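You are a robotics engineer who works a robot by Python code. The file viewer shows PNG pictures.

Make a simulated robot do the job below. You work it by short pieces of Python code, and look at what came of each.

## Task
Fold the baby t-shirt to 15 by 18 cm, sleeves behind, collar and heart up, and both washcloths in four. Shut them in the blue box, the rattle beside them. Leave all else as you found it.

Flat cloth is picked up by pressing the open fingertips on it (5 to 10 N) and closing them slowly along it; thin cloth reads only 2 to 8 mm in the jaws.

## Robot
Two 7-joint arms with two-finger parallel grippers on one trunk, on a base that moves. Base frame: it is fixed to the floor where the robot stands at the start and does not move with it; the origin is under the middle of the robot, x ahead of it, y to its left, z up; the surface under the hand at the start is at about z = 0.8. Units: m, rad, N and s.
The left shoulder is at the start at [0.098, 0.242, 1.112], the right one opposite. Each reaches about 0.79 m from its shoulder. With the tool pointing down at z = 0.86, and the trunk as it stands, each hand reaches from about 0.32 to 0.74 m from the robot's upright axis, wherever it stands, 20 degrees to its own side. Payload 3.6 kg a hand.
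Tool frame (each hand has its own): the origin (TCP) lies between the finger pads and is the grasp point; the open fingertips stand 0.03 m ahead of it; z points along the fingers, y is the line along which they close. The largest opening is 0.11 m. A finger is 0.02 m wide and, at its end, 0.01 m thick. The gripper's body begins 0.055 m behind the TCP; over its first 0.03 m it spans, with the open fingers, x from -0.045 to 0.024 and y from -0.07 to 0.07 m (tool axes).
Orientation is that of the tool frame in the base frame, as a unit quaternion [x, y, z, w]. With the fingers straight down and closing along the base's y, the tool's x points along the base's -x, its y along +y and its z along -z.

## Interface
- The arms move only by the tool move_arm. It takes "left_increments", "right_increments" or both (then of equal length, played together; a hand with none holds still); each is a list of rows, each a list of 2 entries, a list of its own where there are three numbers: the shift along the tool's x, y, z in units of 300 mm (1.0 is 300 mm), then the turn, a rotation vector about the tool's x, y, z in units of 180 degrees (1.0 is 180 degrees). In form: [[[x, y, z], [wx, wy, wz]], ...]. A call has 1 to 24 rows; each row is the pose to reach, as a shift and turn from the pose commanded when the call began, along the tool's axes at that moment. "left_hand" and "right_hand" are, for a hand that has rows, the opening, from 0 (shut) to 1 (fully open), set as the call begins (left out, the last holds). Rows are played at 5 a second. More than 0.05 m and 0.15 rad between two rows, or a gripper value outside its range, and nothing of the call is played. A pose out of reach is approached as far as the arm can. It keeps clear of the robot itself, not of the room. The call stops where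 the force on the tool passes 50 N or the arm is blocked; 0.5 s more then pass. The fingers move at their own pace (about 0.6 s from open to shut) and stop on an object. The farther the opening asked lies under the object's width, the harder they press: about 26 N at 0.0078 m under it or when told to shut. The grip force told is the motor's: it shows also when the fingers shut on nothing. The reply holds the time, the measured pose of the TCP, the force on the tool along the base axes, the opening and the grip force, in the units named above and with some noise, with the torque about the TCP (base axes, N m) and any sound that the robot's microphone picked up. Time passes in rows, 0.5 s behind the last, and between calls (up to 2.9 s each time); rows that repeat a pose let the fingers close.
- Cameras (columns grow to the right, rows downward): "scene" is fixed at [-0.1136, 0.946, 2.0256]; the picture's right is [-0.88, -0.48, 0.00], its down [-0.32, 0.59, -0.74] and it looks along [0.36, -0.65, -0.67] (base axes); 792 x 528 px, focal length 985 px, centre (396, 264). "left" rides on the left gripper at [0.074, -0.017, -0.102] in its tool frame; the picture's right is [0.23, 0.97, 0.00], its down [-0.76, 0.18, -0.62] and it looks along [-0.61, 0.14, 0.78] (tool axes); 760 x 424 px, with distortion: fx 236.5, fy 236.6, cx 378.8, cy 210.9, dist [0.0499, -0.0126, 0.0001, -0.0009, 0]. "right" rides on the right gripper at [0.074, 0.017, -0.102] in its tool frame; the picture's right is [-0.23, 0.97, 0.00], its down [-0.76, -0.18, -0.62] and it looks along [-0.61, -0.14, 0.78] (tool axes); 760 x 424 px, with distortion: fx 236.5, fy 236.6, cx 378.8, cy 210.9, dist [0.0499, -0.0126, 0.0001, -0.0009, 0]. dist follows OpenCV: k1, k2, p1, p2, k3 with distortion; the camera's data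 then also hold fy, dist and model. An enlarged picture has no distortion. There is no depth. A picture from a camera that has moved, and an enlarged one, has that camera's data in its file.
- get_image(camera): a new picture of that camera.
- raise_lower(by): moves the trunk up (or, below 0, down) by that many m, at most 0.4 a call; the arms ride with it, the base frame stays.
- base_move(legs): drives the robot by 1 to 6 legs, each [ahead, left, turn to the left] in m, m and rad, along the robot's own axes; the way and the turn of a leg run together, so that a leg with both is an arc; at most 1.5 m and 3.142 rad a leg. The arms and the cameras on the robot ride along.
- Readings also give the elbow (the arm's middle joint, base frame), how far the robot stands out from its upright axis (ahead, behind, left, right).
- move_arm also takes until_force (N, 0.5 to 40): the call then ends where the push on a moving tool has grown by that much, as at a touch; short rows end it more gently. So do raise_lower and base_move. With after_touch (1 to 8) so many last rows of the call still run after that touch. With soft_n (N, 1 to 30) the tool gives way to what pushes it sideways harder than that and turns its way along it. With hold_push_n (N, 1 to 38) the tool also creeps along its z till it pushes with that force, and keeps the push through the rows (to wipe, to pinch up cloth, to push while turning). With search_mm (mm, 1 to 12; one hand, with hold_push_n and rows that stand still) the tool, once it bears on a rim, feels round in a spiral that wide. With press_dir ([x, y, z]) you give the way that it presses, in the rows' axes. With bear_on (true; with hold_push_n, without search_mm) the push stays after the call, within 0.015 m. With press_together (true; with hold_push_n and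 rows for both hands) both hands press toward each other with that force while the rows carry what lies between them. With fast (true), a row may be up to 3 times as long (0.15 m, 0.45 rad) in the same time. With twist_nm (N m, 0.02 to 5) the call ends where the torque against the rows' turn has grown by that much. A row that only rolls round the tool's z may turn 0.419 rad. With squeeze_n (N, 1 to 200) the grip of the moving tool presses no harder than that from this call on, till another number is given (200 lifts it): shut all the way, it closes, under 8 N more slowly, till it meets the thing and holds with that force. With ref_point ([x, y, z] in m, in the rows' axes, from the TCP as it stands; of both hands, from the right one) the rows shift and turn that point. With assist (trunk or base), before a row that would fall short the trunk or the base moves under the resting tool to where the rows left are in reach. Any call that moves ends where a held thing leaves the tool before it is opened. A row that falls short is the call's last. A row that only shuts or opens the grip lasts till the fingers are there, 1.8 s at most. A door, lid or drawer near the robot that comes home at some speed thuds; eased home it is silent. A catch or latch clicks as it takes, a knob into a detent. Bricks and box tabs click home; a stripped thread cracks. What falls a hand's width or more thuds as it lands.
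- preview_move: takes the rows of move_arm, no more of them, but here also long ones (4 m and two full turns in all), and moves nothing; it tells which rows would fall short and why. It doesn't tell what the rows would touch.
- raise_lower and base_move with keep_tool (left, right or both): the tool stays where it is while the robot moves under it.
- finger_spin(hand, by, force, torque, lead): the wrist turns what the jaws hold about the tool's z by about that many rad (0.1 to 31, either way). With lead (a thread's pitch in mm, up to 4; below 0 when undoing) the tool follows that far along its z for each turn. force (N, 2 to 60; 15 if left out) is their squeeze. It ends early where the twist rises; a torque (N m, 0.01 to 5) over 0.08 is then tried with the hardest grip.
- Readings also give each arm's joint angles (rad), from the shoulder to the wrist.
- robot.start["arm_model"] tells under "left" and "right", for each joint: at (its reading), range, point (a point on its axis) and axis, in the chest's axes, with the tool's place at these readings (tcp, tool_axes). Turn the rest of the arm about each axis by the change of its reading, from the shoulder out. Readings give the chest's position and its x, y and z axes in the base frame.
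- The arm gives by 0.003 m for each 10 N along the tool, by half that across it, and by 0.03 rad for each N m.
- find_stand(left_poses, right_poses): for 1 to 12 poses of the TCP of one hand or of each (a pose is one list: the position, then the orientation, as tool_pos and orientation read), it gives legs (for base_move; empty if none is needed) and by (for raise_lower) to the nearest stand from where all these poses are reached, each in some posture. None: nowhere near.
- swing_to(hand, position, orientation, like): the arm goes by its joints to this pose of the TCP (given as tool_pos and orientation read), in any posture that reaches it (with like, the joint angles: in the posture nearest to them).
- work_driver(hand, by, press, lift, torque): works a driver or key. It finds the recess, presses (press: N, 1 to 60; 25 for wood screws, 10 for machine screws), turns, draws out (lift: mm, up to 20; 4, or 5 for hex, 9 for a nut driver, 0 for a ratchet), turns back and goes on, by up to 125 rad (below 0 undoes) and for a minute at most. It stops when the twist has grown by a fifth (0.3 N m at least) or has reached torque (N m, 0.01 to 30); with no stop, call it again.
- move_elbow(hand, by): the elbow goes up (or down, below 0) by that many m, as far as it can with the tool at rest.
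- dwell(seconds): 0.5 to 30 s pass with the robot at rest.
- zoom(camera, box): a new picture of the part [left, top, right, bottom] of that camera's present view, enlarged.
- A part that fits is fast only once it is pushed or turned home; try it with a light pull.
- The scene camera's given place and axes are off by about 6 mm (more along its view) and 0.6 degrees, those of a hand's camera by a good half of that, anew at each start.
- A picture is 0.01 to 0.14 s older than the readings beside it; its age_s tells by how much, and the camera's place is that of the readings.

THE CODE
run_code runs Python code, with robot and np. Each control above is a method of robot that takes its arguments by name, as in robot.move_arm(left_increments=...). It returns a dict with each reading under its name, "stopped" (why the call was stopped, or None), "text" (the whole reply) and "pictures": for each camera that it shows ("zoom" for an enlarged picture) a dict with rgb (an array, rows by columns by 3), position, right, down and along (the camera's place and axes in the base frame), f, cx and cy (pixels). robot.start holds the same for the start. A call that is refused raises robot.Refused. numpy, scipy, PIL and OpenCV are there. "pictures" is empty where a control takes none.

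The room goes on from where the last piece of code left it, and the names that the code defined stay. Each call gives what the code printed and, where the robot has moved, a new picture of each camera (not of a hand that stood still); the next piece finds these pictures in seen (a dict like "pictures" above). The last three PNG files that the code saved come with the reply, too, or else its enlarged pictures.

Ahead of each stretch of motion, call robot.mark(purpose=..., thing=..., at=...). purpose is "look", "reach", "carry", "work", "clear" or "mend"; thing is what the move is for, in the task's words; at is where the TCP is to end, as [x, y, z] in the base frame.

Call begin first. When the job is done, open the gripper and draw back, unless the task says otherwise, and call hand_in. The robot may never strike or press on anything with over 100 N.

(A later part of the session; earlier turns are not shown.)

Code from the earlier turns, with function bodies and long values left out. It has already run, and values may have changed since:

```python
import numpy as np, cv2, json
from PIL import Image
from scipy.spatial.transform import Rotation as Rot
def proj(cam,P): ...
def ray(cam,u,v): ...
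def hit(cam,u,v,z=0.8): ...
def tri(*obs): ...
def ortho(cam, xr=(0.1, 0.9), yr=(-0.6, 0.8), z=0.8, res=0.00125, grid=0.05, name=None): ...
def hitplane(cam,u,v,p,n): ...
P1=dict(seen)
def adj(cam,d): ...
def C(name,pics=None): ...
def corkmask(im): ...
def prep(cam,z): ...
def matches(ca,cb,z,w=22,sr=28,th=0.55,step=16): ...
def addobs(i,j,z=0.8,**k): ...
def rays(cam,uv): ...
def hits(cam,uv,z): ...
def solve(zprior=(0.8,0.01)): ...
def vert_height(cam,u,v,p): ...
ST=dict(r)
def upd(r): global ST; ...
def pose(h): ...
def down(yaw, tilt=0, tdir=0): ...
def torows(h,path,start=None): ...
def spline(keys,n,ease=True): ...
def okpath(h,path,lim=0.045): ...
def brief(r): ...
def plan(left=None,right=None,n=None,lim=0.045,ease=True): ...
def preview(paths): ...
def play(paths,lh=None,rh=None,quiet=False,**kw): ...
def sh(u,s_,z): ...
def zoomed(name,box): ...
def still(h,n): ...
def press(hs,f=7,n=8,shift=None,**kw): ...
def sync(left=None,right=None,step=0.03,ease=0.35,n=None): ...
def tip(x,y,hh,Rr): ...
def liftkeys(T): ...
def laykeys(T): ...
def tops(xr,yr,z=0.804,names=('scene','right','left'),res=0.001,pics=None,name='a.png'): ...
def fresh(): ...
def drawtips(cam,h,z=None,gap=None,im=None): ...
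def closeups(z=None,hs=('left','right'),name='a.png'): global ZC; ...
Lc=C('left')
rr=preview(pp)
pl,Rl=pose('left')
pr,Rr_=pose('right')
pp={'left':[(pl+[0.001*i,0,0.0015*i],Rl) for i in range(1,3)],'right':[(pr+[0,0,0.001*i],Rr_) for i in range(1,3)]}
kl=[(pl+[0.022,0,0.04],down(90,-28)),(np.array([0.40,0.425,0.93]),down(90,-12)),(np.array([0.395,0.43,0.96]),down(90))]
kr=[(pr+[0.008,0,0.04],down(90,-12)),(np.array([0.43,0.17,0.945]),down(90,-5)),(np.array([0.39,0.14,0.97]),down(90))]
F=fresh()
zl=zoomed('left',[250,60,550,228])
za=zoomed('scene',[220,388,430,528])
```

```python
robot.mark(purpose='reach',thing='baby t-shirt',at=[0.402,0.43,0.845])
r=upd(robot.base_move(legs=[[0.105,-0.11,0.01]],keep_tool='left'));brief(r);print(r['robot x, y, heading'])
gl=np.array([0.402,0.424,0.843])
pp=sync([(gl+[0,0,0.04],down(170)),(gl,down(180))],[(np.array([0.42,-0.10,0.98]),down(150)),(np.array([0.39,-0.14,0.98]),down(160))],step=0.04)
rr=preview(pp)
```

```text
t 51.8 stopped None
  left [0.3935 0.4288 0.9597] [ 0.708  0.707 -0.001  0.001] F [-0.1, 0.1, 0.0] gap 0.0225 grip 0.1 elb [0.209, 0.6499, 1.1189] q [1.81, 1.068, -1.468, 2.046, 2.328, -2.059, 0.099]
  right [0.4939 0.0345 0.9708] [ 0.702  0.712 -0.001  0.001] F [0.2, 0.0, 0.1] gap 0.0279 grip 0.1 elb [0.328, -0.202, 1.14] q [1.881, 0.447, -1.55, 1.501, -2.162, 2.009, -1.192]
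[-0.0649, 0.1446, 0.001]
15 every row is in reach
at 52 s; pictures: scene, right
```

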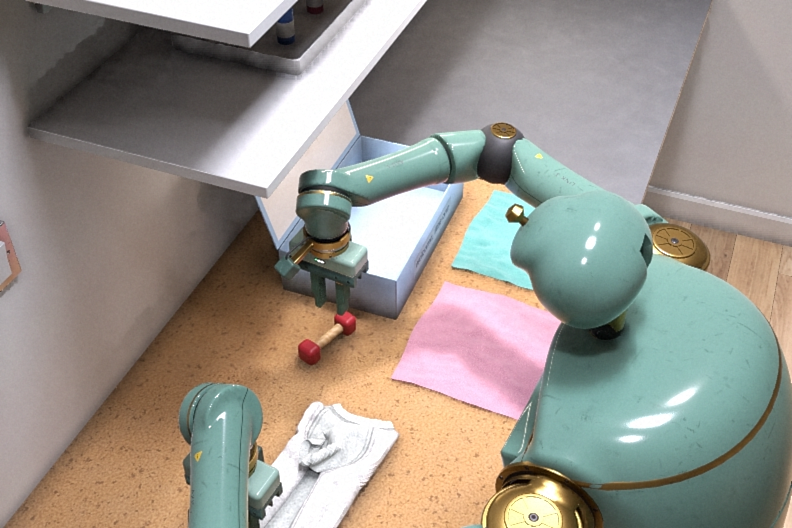

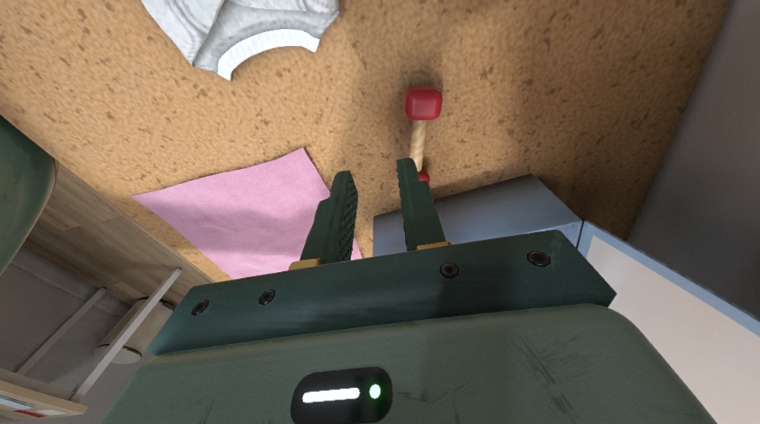

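```python
P3=dict(seen)
gl=np.array([0.402,0.424,0.843])
pp=sync([(gl+[0,0,0.04],down(165)),(gl,down(180))],[(np.array([0.33,-0.09,1.0]),down(160)),(np.array([0.29,-0.12,1.0]),down(175))],step=0.04)
r=play(pp,lh=0.034,rh=0.055)
closeups(0.802,hs=('left',))
```

```text
t 55.3 stopped None
  left [0.4027 0.4238 0.8426] [ 0.     1.     0.    -0.003] F [0.5, 0.1, 0.2] gap 0.0344 grip 0.0 elb [0.2211, 0.6411, 1.09] q [1.695, 1.019, -1.714, 1.979, 1.939, -1.662, 1.475]
  right [ 0.2904 -0.12    0.9992] [0.042 0.999 0.    0.001] F [0.1, 0.0, 0.2] gap 0.0549 grip 0.2 elb [0.16, -0.377, 1.1578] q [2.157, 1.225, -1.648, 2.421, -1.969, 2.032, -2.532]
  > left joints allow a turn about the tool's z of: [4.538, -1.571]
  > right joints allow a turn about the tool's z of: [5.934, -0.524]
at 55 s; pictures: scene, right, left, a.png
```

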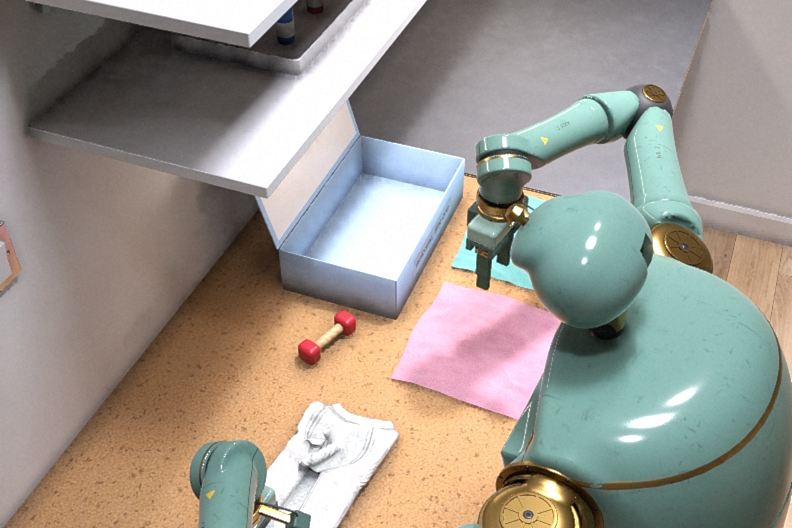

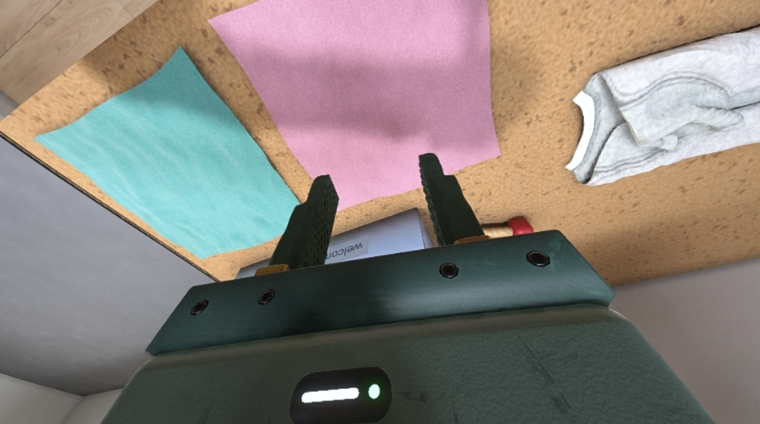

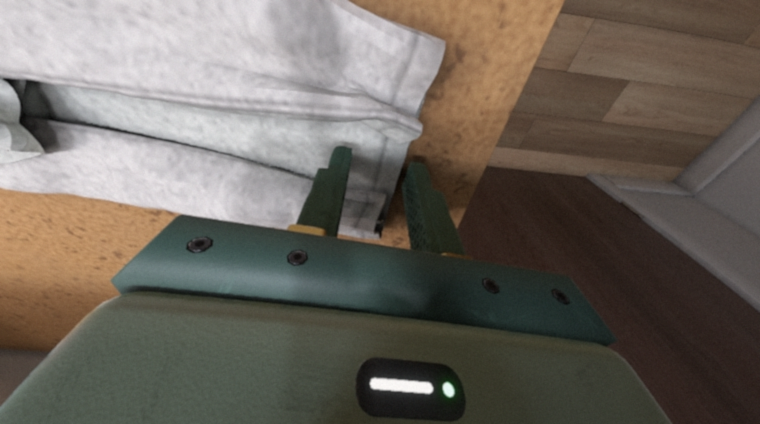

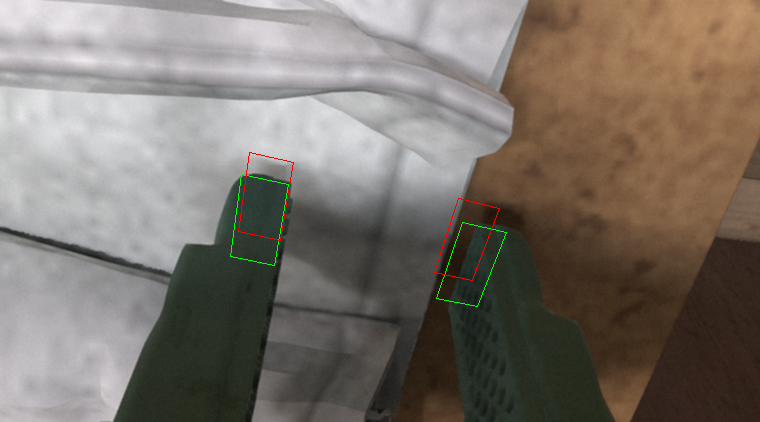

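```python
robot.mark(purpose='reach',thing='baby t-shirt',at=[0.402,0.417,0.829])
r=press(['left'],7,10,shift={'left':[-0.001,-0.007,0]})
if ST['left_wrist_force'][2]<4.5: r=press(['left'],7,3)
r=press(['left'],7,6,left_hand=0.0,squeeze_n=7.5)
F=fresh();tops((0.25,0.55),(0.05,0.5),z=0.808,pics=F);closeups(hs=('left',),name='b.png')
```

```text
t 57.4 stopped None
  left [0.401  0.4168 0.8291] [ 0.002  1.     0.002 -0.002] F [-0.8, 0.3, 6.9] gap 0.0344 grip 0.1 elb [0.2249, 0.637, 1.0829] q [1.663, 0.997, -1.719, 1.974, 1.894, -1.635, 1.485]
  right [ 0.2899 -0.1199  0.9993] [0.044 0.999 0.    0.001] F [0.0, 0.0, 0.0] gap 0.0549 grip 0.1 elb [0.1609, -0.3771, 1.1579] q [2.155, 1.223, -1.648, 2.419, -1.969, 2.032, -2.531]
  > left joints allow a turn about the tool's z of: [4.538, -1.571]
t 61.2 stopped None
  left [0.4011 0.4166 0.829 ] [0.    1.    0.001 0.001] F [-0.6, -1.1, 8.6] gap 0.0036 grip 10.2 elb [0.2249, 0.637, 1.0829] q [1.66, 1.0, -1.717, 1.977, 1.887, -1.632, 1.489]
  right [ 0.2899 -0.1201  0.9995] [0.044 0.999 0.    0.001] F [0.0, 0.0, 0.2] gap 0.0549 grip 0.1 elb [0.16, -0.377, 1.1581] q [2.155, 1.223, -1.648, 2.419, -1.969, 2.032, -2.531]
  > left joints allow a turn about the tool's z of: [4.538, -1.571]
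at 61 s; pictures: scene, left, a.png, b.png
```

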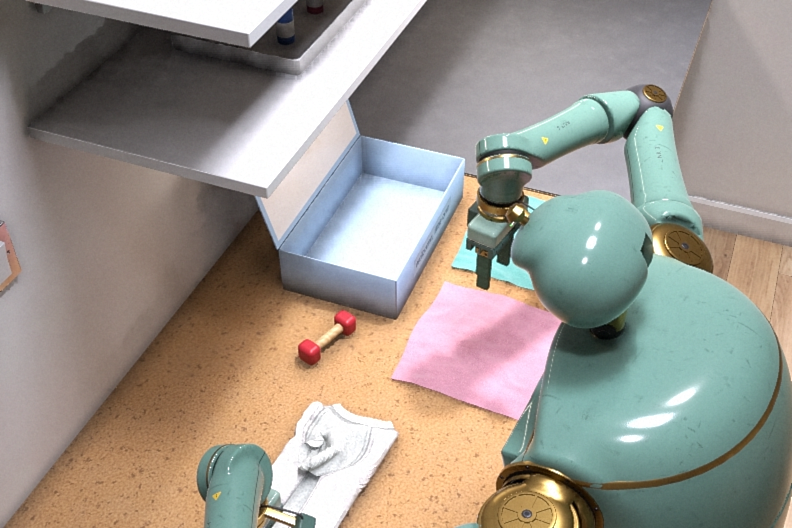

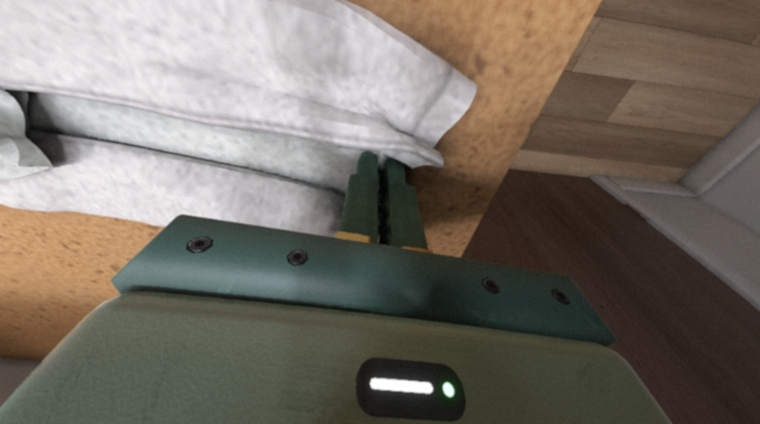

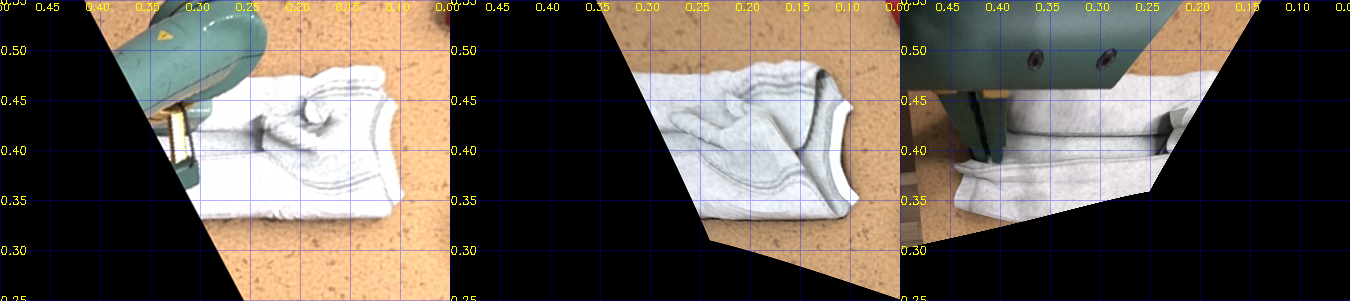

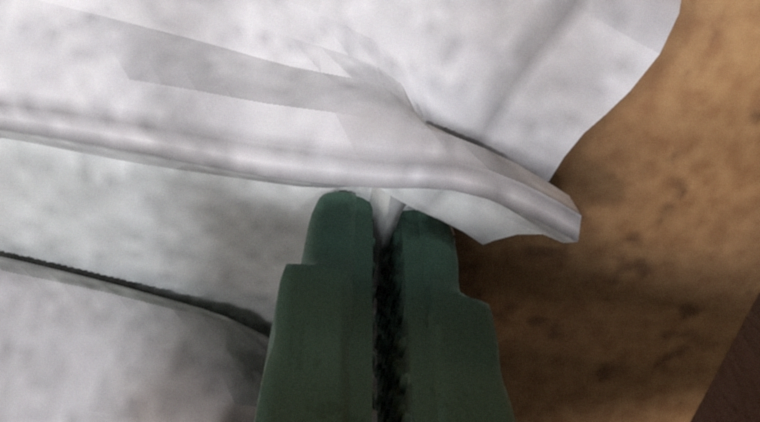

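```python
kl=[tip(0.401,0.408,0.04,down(180,0,90)),tip(0.402,0.368,0.098,down(180,5,90)),tip(0.403,0.295,0.13,down(180,14,90)),tip(0.404,0.22,0.115,down(180,24,90)),tip(0.404,0.17,0.074,down(180,32,90)),tip(0.404,0.155,0.05,down(180,35,90))]
robot.mark(purpose='work',thing='baby t-shirt',at=list(kl[-1][0]))
pp=sync(kl,None,step=0.025)
rr=preview(pp)
if 'every row' in rr['text']:
    r=play(pp,lh=0,squeeze_n=20)
    F=fresh();tops((0.25,0.55),(0.0,0.45),z=0.815,pics=F)
    za=zoomed('scene',[220,388,430,528]);zr=zoomed('right',[540,10,760,200]);Image.fromarray(np.vstack([zr['rgb'],za['rgb'][:,16:776]])).save('b.png')
```

```text
22 every row is in reach
t 66.1 stopped None
  left [0.4039 0.1375 0.8719] [ 0.001  0.954  0.299 -0.002] F [-0.6, 0.3, 0.0] gap 0.0029 grip 26.0 elb [0.329, 0.2869, 1.1369] q [1.918, -0.255, -2.037, 1.232, 2.541, -2.182, 2.168]
  right [ 0.2903 -0.1199  0.9993] [0.044 0.999 0.    0.001] F [0.0, -0.2, 0.2] gap 0.0549 grip 0.1 elb [0.16, -0.377, 1.1581] q [2.155, 1.223, -1.648, 2.419, -1.969, 2.032, -2.531]
  > left joints allow a turn about the tool's z of: [5.585, -1.047]
at 66 s; pictures: scene, left, a.png, b.png
```

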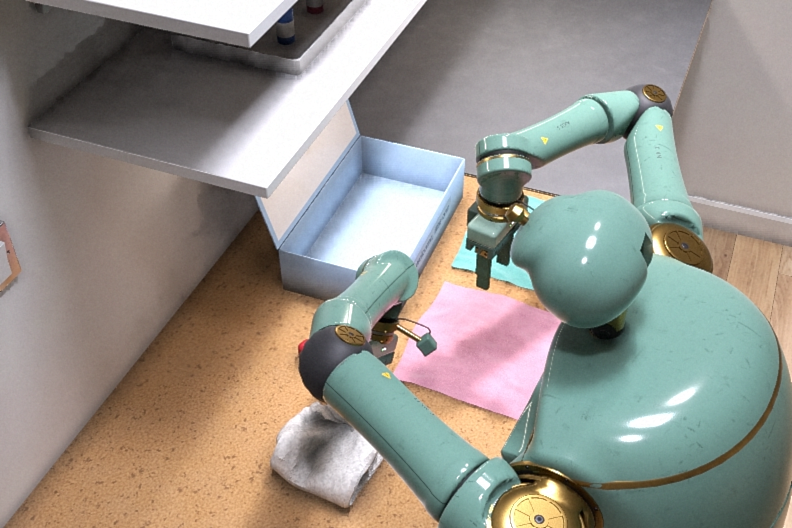

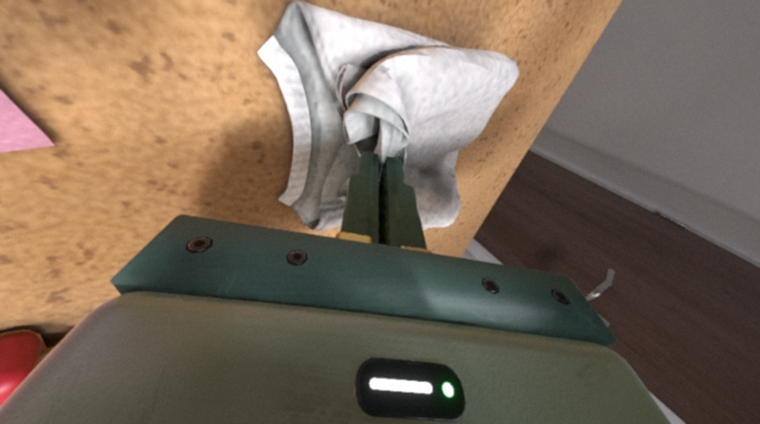

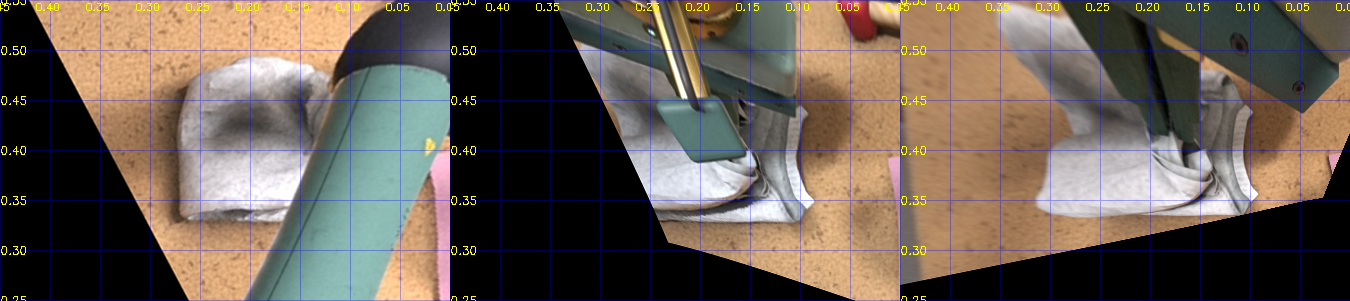

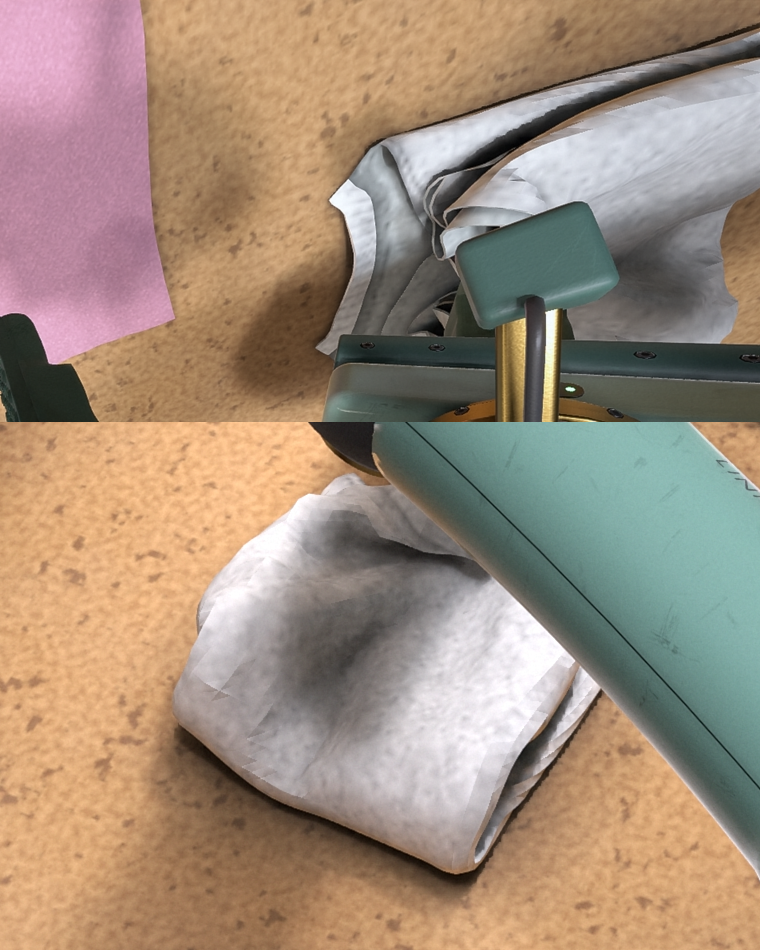

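```python
Lc,Sc,Rc=C('left'),C('scene'),C('right',F)
print('collar near',tri((Lc,258,52),(zr,330,200)),'far',tri((Lc,279,199),(zr,316,348)))
print('near corner',tri((Lc,517,68),(za,16+472,862-422)),'far',tri((Lc,459,218),(za,16+180,700-422)))
for zz in (0.8,0.81,0.82,0.83,0.84): print(zz,hit(za,16+465,872-422,zz),hit(za,16+290,806-422,zz),hit(za,16+174,716-422,zz),hit(Lc,518,72,zz),hit(Lc,458,152,zz),hit(Lc,459,218,zz))
```

```text
collar near (array([0.3584, 0.0971, 0.7987]), array([0.0009, 0.0009])) far (array([0.449 , 0.102 , 0.8018]), array([0.0001, 0.0001]))
near corner (array([0.333 , 0.2718, 0.831 ]), array([0.0061, 0.0061])) far (array([0.4636, 0.2683, 0.8524]), array([0.0091, 0.0091]))
0.8 [0.3381 0.2596 0.8   ] [0.4137 0.2656 0.8   ] [0.4774 0.2511 0.8   ] [0.3438 0.3396 0.8   ] [0.4282 0.3028 0.8   ] [0.5611 0.3988 0.8   ]
0.81 [0.3344 0.2653 0.81  ] [0.4093 0.2712 0.81  ] [0.4725 0.2569 0.81  ] [0.343  0.3205 0.81  ] [0.4216 0.2862 0.81  ] [0.5454 0.3756 0.81  ]
0.82 [0.3307 0.2709 0.82  ] [0.405  0.2768 0.82  ] [0.4677 0.2626 0.82  ] [0.3422 0.3014 0.82  ] [0.415  0.2696 0.82  ] [0.5296 0.3524 0.82  ]
0.83 [0.327  0.2766 0.83  ] [0.4007 0.2824 0.83  ] [0.4628 0.2683 0.83  ] [0.3414 0.2822 0.83  ] [0.4084 0.253  0.83  ] [0.5139 0.3292 0.83  ]
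0.84 [0.3233 0.2822 0.84  ] [0.3964 0.288  0.84  ] [0.458 0.274 0.84 ] [0.3405 0.2631 0.84  ] [0.4018 0.2364 0.84  ] [0.4981 0.306  0.84  ]
at 66 s; pictures: none, as the robot has not moved
```

```python
robot.mark(purpose='clear',thing='baby t-shirt',at=[0.33,0.47,1.0])
pl,Rl=pose('left')
r=play({'left':[(pl+[0,-0.002*i,0.0],Rl) for i in range(1,3)]},lh=0.024,quiet=True)
kl=[(pl+[0,-0.025,0.04],down(180,30,90)),(np.array([0.395,0.16,0.98]),down(180,15,90)),(np.array([0.36,0.33,1.0]),down(180)),(np.array([0.30,0.50,1.0]),down(180))]
kr=[(np.array([0.29,-0.119,1.0]),down(175)),(np.array([0.295,-0.10,1.0]),down(175)),(np.array([0.33,0.04,0.995]),down(178)),(np.array([0.385,0.21,0.97]),down(180))]
pp=sync(kl,kr,step=0.045);rr=preview(pp)
if 'every row' in rr['text']:
    r=play(pp)
    F=fresh();tops((0.25,0.55),(0.0,0.45),z=0.82,pics=F)
```

```text
16 every row is in reach
t 70.6 stopped None
  left [0.3005 0.4998 1.0009] [ 0.003  1.     0.    -0.001] F [0.5, -0.4, -0.1] gap 0.0239 grip 0.0 elb [0.0971, 0.697, 1.13] q [2.117, 1.454, -1.599, 2.304, 2.576, -2.201, 1.642]
  right [0.3853 0.2095 0.9698] [ 0.     1.    -0.001 -0.003] F [0.0, -0.2, -0.2] gap 0.0549 grip 0.1 elb [0.343, -0.0773, 1.1672] q [1.979, 0.04, -1.621, 1.569, -1.965, 1.855, -2.208]
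  > left joints allow a turn about the tool's z of: [4.712, -1.396]
  > right joints allow a turn about the tool's z of: [5.585, -0.873]
at 71 s; pictures: scene, right, left, a.png
```

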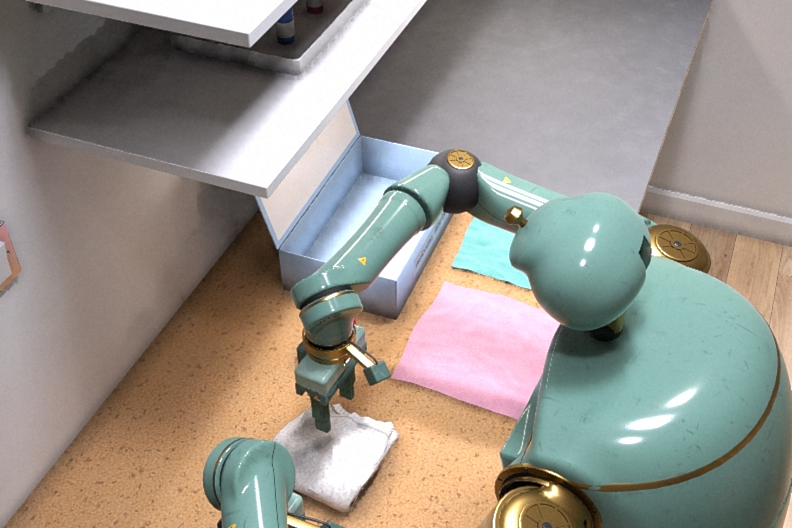

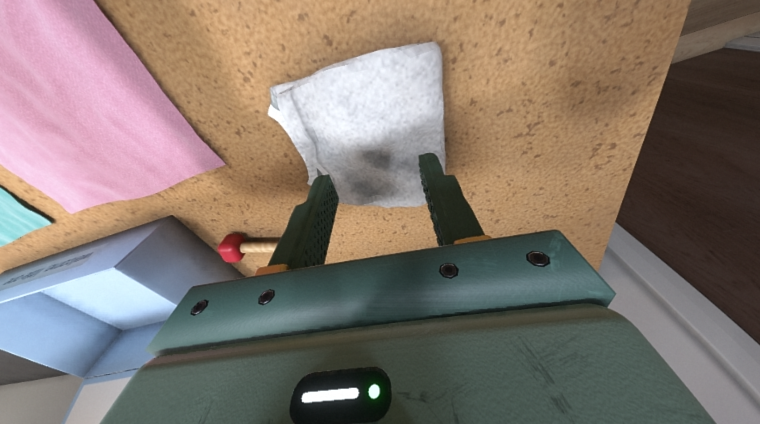

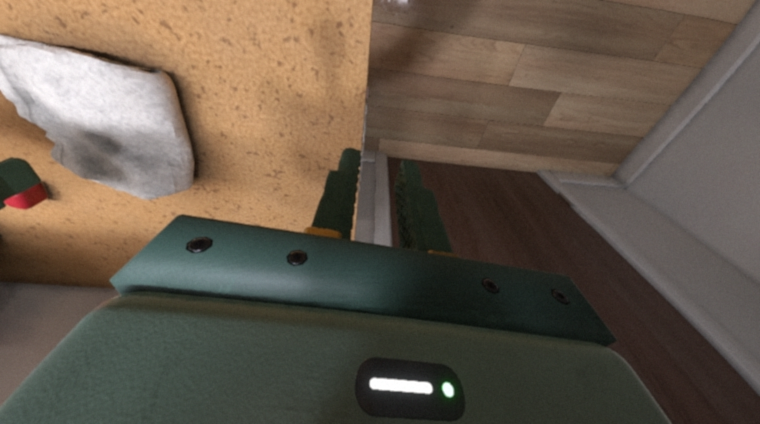

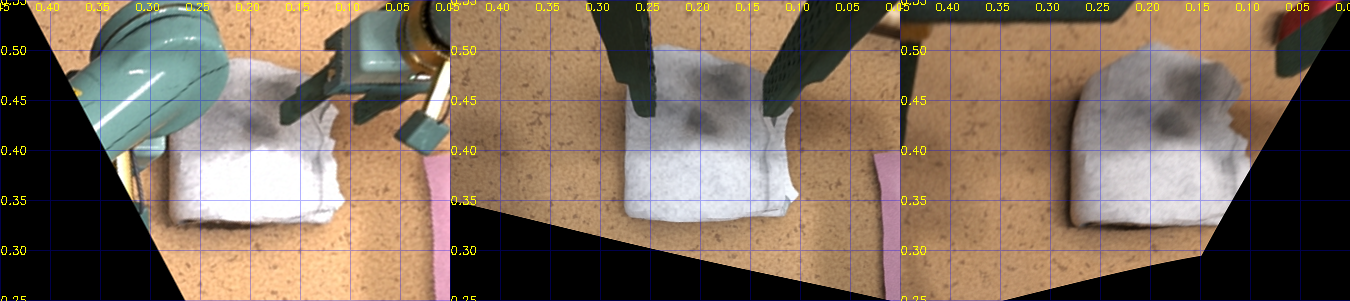

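```python
zr=zoomed('right',[220,30,560,220]);zl=zoomed('left',[0,25,300,205]);za=zoomed('scene',[250,398,430,518])
Lc=C('left');Rc=C('right')
```

```text
at 71 s; pictures: 111_zoom.png, 112_zoom.png, 113_zoom.png
```

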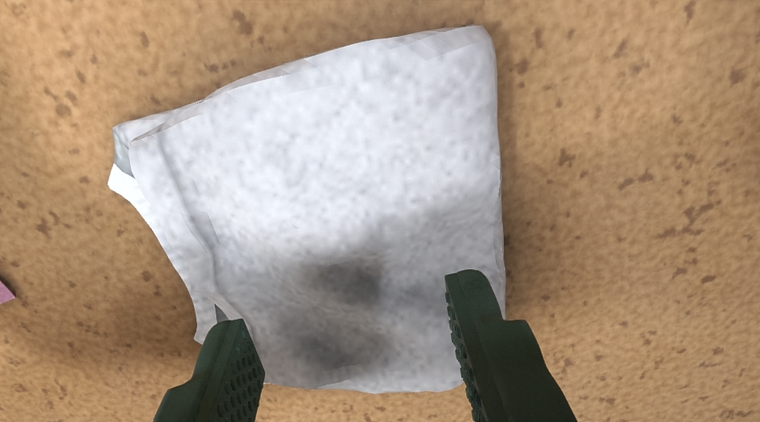

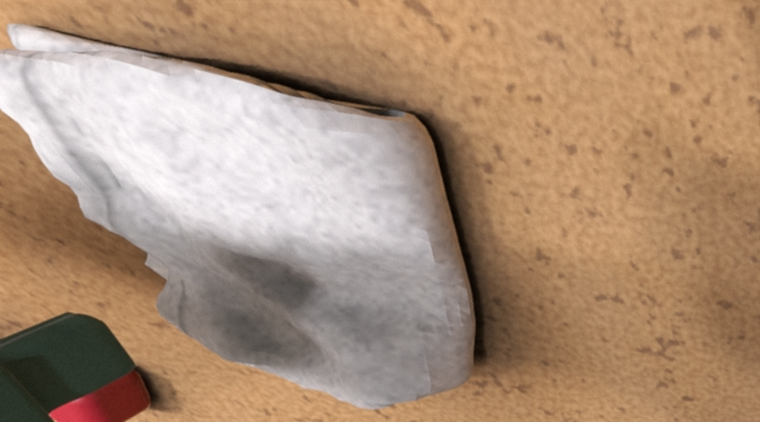

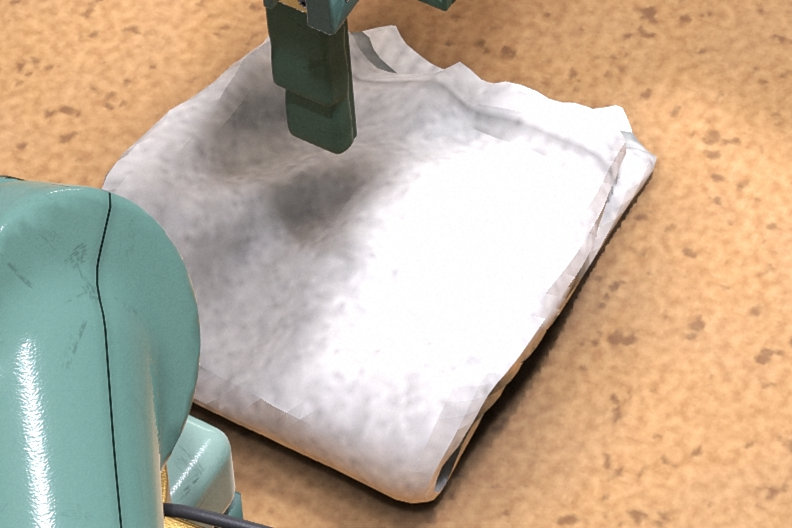

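```python
gr=np.array([0.402,0.257,0.862])
robot.mark(purpose='reach',thing='baby t-shirt',at=[0.402,0.257,0.835])
r=play(sync(None,[(gr+[-0.002,-0.004,0.035],down(180)),(gr,down(180))],step=0.035),rh=0.046)
closeups(0.805,hs=('right',))
```

```text
t 72.1 stopped None
  left [0.3002 0.5008 1.0006] [ 0.002  1.     0.001 -0.002] F [-0.2, 0.4, 0.1] gap 0.0239 grip 0.0 elb [0.096, 0.697, 1.1321] q [2.108, 1.454, -1.604, 2.302, 2.564, -2.194, 1.637]
  right [0.4015 0.2579 0.8621] [0.001 1.    0.    0.001] F [-0.1, -0.1, 0.0] gap 0.0455 grip 0.1 elb [0.3401, -0.0221, 1.0971] q [1.756, -0.136, -1.728, 1.318, -2.086, 1.696, -2.197]
  > right joints allow a turn about the tool's z of: [5.585, -0.873]
at 72 s; pictures: scene, right, a.png
```

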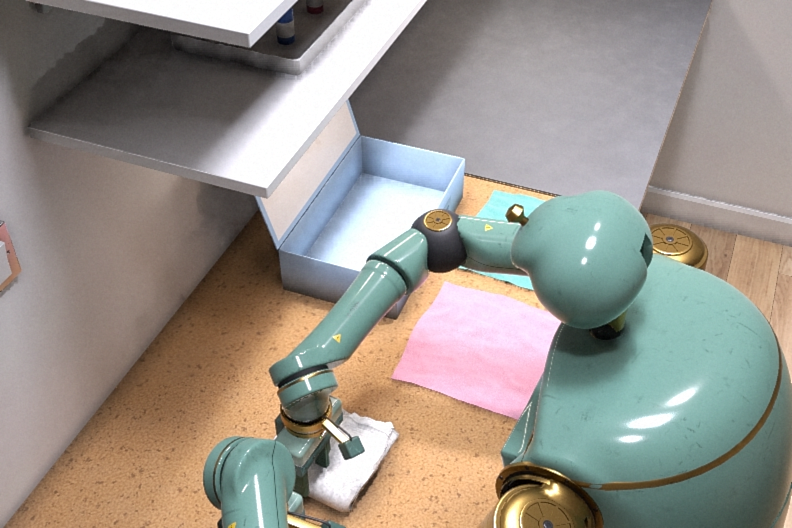

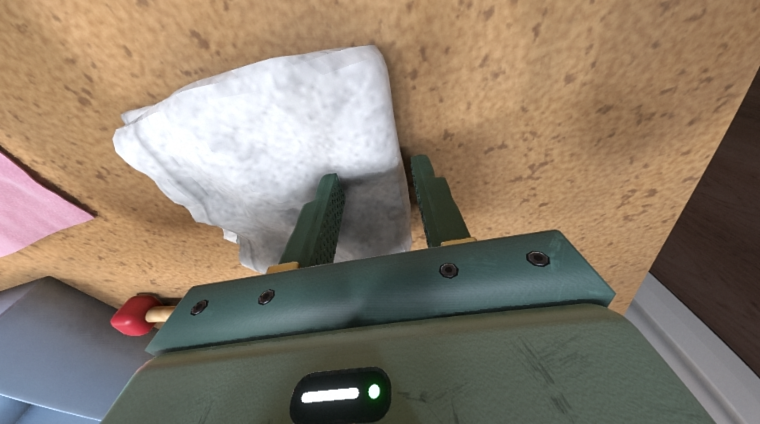

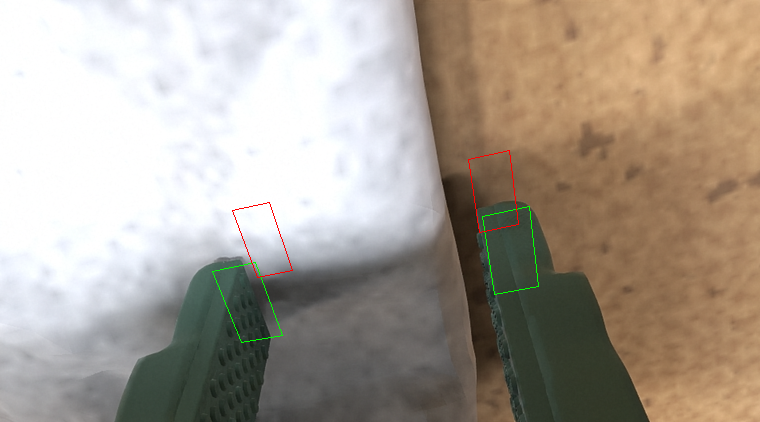

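```python
r=press(['right'],7,12,shift={'right':[0,-0.003,0]})
if ST['right_wrist_force'][2]<4.5: r=press(['right'],7,4)
closeups(hs=('right',),name='b.png')
Rr_=pose('right')[1]
rows=[[list(map(float,Rr_.inv().apply([0,-0.012*min(1,i/9),0])/0.3)),[0,0,0]] for i in range(1,15)]
r=upd(robot.move_arm(right_increments=rows,right_hand=0.0,hold_push_n=7,squeeze_n=7.5));brief(r)
closeups(hs=('right',))
```

```text
t 74.8 stopped None
  left [0.2999 0.5005 1.0009] [ 0.002  1.     0.001 -0.002] F [0.4, 0.2, 0.3] gap 0.0239 grip 0.2 elb [0.096, 0.697, 1.1321] q [2.108, 1.454, -1.602, 2.304, 2.566, -2.194, 1.637]
  right [0.4021 0.2541 0.8378] [ 0.001  1.    -0.001  0.002] F [0.2, -0.3, 5.4] gap 0.0455 grip 0.4 elb [0.339, -0.0231, 1.0829] q [1.712, -0.134, -1.756, 1.307, -2.103, 1.656, -2.187]
  > right joints allow a turn about the tool's z of: [5.585, -0.873]
t 78.3 stopped None
  left [0.2999 0.5005 1.0009] [ 0.002  1.     0.001 -0.002] F [0.2, -0.1, 0.2] gap 0.0239 grip 0.2 elb [0.096, 0.697, 1.1321] q [2.108, 1.454, -1.602, 2.304, 2.566, -2.194, 1.637]
  right [0.4024 0.242  0.8377] [ 0.001  1.    -0.001  0.002] F [0.4, -0.2, 7.0] gap 0.0097 grip 6.1 elb [0.342, -0.0362, 1.0839] q [1.717, -0.093, -1.761, 1.358, -2.105, 1.648, -2.171]
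  > right joints allow a turn about the tool's z of: [5.411, -0.873]
at 78 s; pictures: scene, right, b.png, a.png
```

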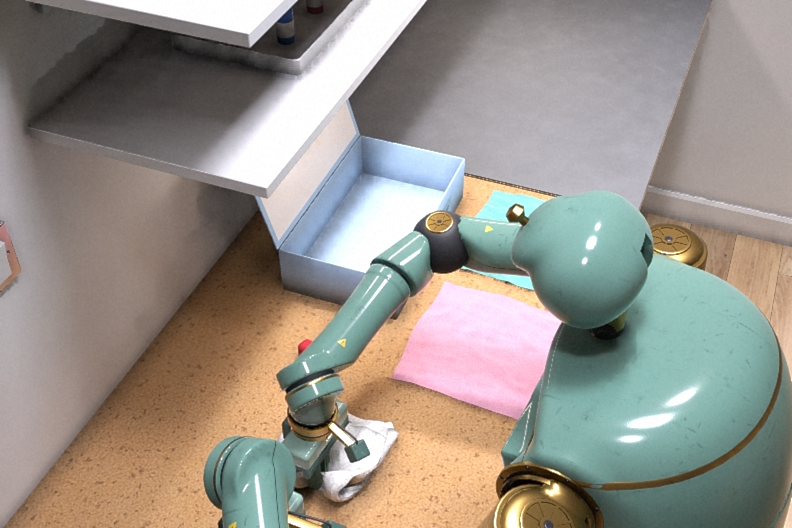

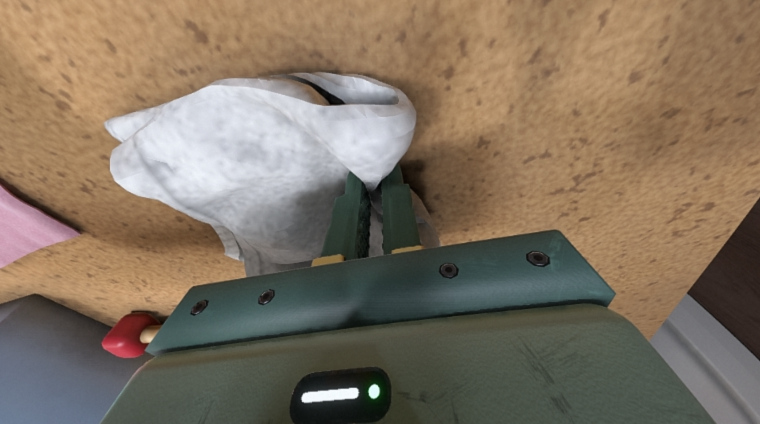

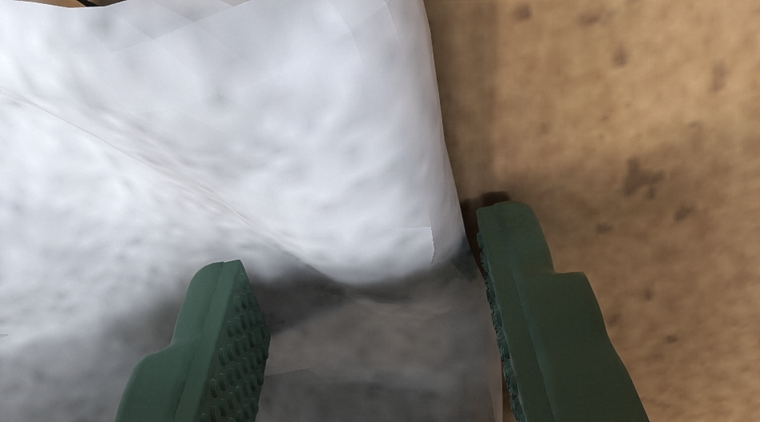

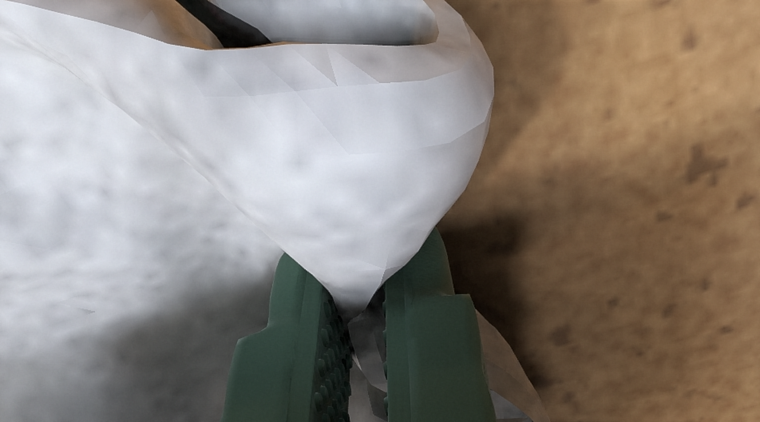

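```python
kr=[tip(0.403,0.243,0.05,down(180,0,90)),tip(0.405,0.225,0.12,down(181,10,91)),tip(0.415,0.185,0.195,down(184,28,94)),tip(0.43,0.14,0.245,down(187,45,97))]
robot.mark(purpose='carry',thing='baby t-shirt',at=list(kr[-1][0]))
pp=sync(None,kr,step=0.025)
rr=preview(pp)
if 'every row' in rr['text']:
    r=play(pp,rh=0,squeeze_n=22)
    za=zoomed('scene',[230,280,470,440]);zl=zoomed('left',[0,20,300,260])
```

```text
15 every row is in reach
t 82.0 stopped None
  left [0.3001 0.5005 1.0008] [ 0.002  1.     0.001 -0.002] F [0.0, 0.1, 0.1] gap 0.0239 grip 0.0 elb [0.096, 0.697, 1.1321] q [2.11, 1.454, -1.602, 2.304, 2.567, -2.196, 1.639]
  right [0.4324 0.1178 1.0629] [-0.057  0.922  0.383 -0.023] F [-0.1, 1.5, -0.7] gap 0.0063 grip 20.9 elb [0.3081, -0.2471, 1.093] q [1.677, 0.599, -1.145, 1.754, -1.63, 1.503, -2.555]
  > right joints allow a turn about the tool's z of: [5.585, -0.349]
at 84 s; pictures: scene, right, 124_zoom.png, 125_zoom.png
```

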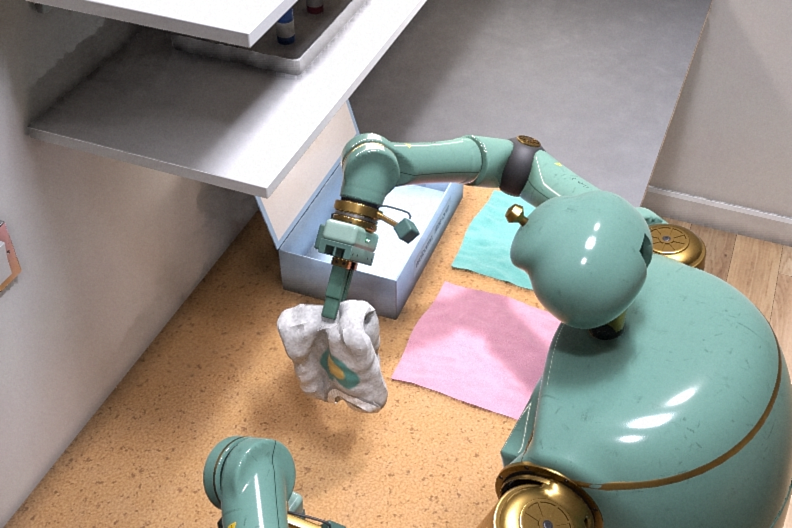

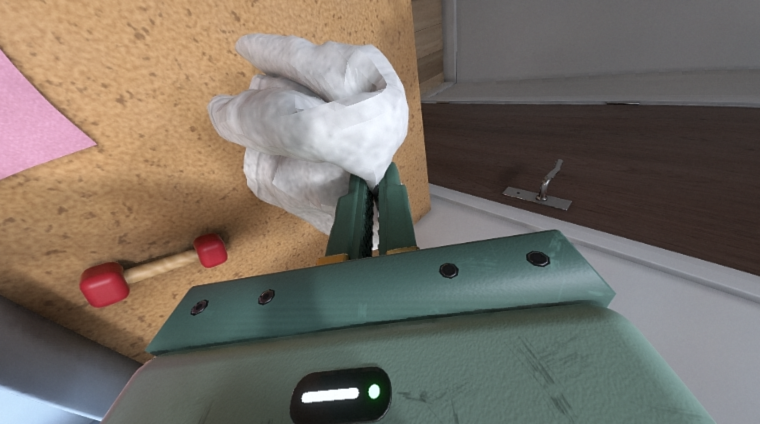

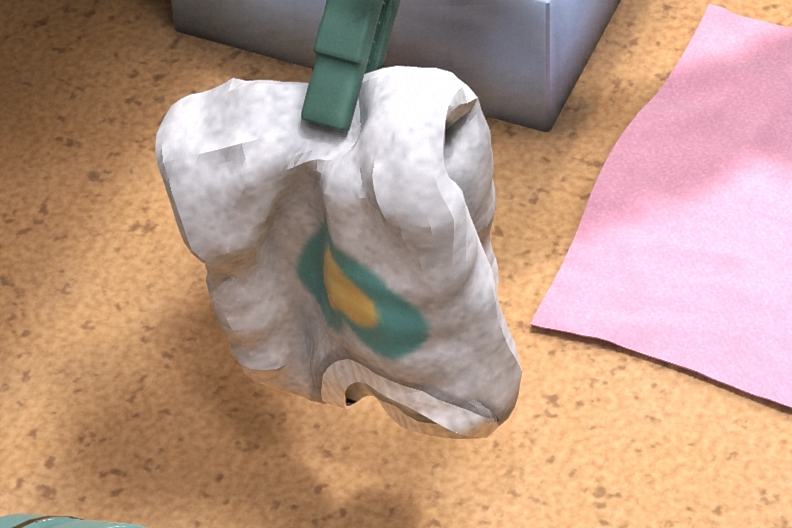

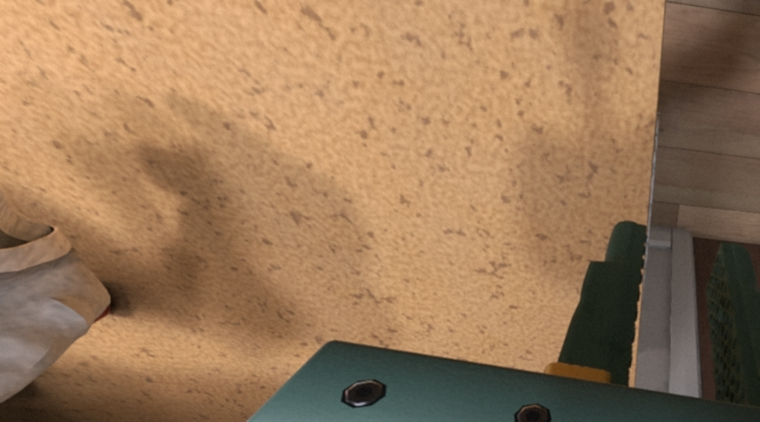

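```python
Rc=C('right');Lc=C('left');Sc=C('scene')
print('near shoulder',tri((za,497,430),(Rc,238,43)))
print('near fold corner',tri((za,470,100),(Rc,385,62)))
print('far shoulder',tri((za,262,372),(zl,105,305)))
print('hem near',[hit(Rc,210,104,zz) for zz in(0.88,0.9,0.92)])
BO=np.array([0.4553,-0.1105,0]);ba=np.array([0.124,-0.9923,0]);bb=np.array([0.9923,0.124,0])
def bx(a_,b_,z=0): return BO+a_*ba+b_*bb+np.array([0,0,z])
def tobx(p): d=np.array(p)-BO;return np.array([d@ba,d@bb,p[2]])
zr=zoomed('right',[160,10,500,260])
print(bx(0.045,0.11),bx(0.175,0.11))
```

```text
near shoulder (array([0.345 , 0.1412, 0.8877]), array([0.0019, 0.0019]))
near fold corner (array([0.3662, 0.126 , 1.0725]), array([0.0008, 0.0008]))
far shoulder (array([0.4584, 0.1621, 0.8865]), array([0.0009, 0.0009]))
hem near [array([0.3827, 0.1007, 0.88  ]), array([0.3812, 0.0969, 0.9   ]), array([0.3798, 0.0931, 0.92  ])]
[ 0.57   -0.1415  0.    ] [ 0.5862 -0.2705  0.    ]
at 84 s; pictures: 127_zoom.png
```

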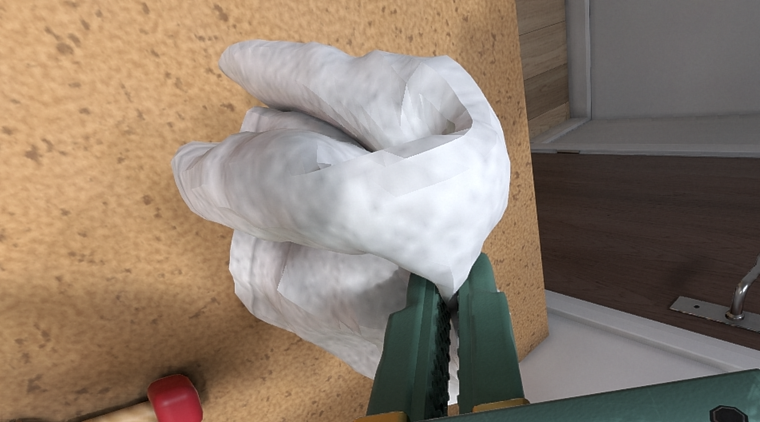

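```python
robot.mark(purpose='carry',thing='baby t-shirt',at=list(bx(0.06,0.118,1.0)))
r=upd(robot.base_move(legs=[[0.06,-0.165,0.0]]));brief(r);print(r['robot x, y, heading'])
def btip(a_,b_,hh,Rr):
    p=bx(a_,b_);return tip(p[0],p[1],hh,Rr)
k1=[btip(-0.02,0.095,0.253,down(187,50,97)),btip(0.035,0.118,0.25,down(187,50,97)),btip(0.05,0.12,0.215,down(187,48,97)),btip(0.055,0.12,0.178,down(187,46,97))]
k2=[btip(0.085,0.12,0.15,down(187,44,97)),btip(0.135,0.12,0.10,down(187,40,97)),btip(0.17,0.118,0.045,down(187,35,97))]
preview(sync(None,k1+k2,step=0.025))
Sc=C('scene',P1)
pw=pose('right')[0]-pose('right')[1].apply([0,0,0.185]);print(pw,proj(Sc,pw),[proj(Sc,pw+[0,0,d]) for d in(0.04,0.06,0.08)])
```

```text
t 85.4 stopped None
  left [0.3622 0.3323 1.0009] [ 0.004  1.     0.001 -0.002] F [0.0, -0.4, 0.2] gap 0.0239 grip 0.0 elb [0.1589, 0.53, 1.1323] q [2.11, 1.454, -1.602, 2.304, 2.567, -2.196, 1.639]
  right [ 0.4925 -0.0506  1.0625] [-0.055  0.922  0.383 -0.023] F [-0.1, 1.1, -0.7] gap 0.0063 grip 21.1 elb [0.3659, -0.4141, 1.0928] q [1.679, 0.597, -1.145, 1.754, -1.632, 1.503, -2.555]
[0.004, -0.0189, -0.006]
24 right hand would fall short: row 9, 10, 11, 12, 13, 14, 15, 16, 17, 18, 19, 20, 21, 22, 23, 24 (row 9: joint 7 at its end (1 is at the shoulder); short by 0.016 m and 0.0 rad; another posture of the arm reaches the last pose; with assist the robot looks for a place from which the rows are in reach)
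[ 0.5081 -0.1807  1.193 ] [386.9409  98.9517] [array([386.6973,  76.2976]), array([386.5721,  64.6603]), array([386.4447,  52.8086])]
at 86 s; pictures: scene, right, left
```

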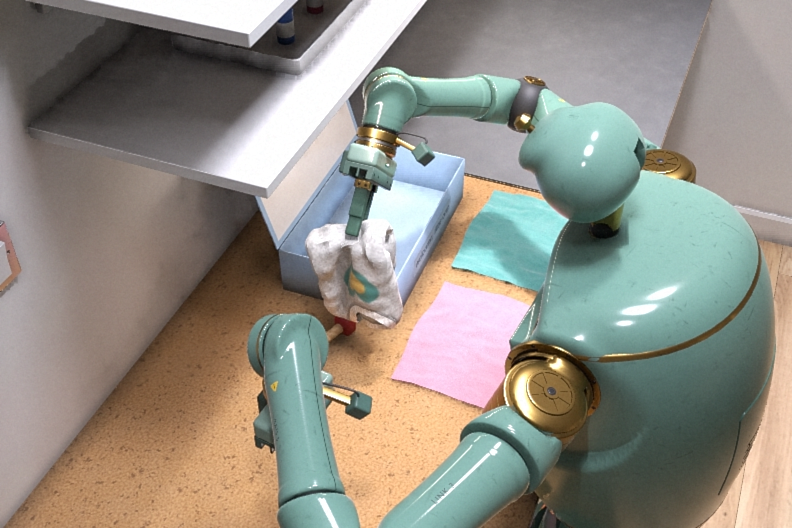

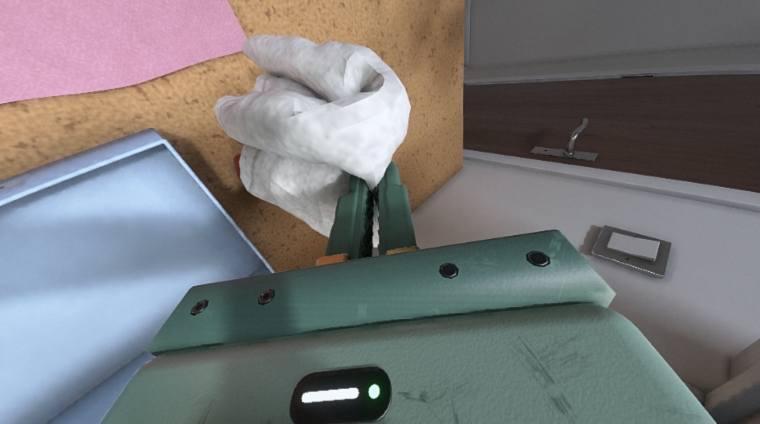

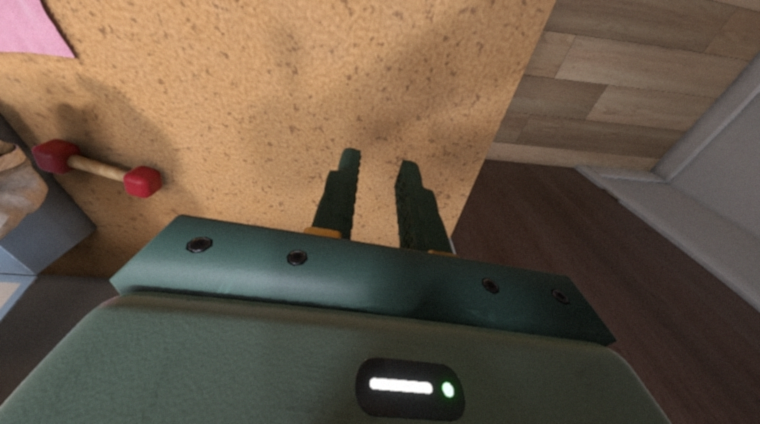

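```python
def shifted(keys,dx,dy,dth):
    x0,y0,th=ST['robot x, y, heading'];c0=np.array([x0,y0,0]);c1=c0+[dx,dy,0];Q=Rot.from_rotvec([0,0,-dth])
    return [(c0+Q.apply(np.array(p)-c1),Q*R_) for p,R_ in keys]
def pv(left=None,right=None):
    paths=sync(left,right,step=0.045,ease=0)
    n=len(next(iter(paths.values())));idx=np.unique(np.linspace(0,n-1,min(n,24)).round().astype(int))
    return robot.preview_move(**{h+'_increments':torows(h,[p[i] for i in idx]) for h,p in paths.items()})['text'][:230]
for d in [(0,-0.1,0),(0,-0.1,0.12),(0,-0.17,0),(0,-0.17,0.12),(0.02,-0.22,0.12)]:
    print(d,pv(None,shifted([pose('right')]+k1+k2,*d)))
```

```text
(0, -0.1, 0) right hand would fall short: row 14, 15, 16, 17, 18, 19 (row 14: joint 7 at its end (1 is at the shoulder); short by 0.008 m and 0.0 rad; another posture of the arm reaches the last pose; with assist the robot looks for a place fr
(0, -0.1, 0.12) right hand would fall short: row 10, 11, 12 (row 10: joint 7 at its end (1 is at the shoulder); short by 0.022 m and 0.035 rad; another posture of the arm reaches the last pose; with assist the robot looks for a place from which t
(0, -0.17, 0) right hand would fall short: row 22, 23, 24 (row 22: joint 7 at its end (1 is at the shoulder); short by 0.008 m and 0.017 rad; another posture of the arm reaches the last pose; with assist the robot looks for a place from which t
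(0, -0.17, 0.12) every row is in reach
(0.02, -0.22, 0.12) every row is in reach
at 88 s; pictures: scene
```

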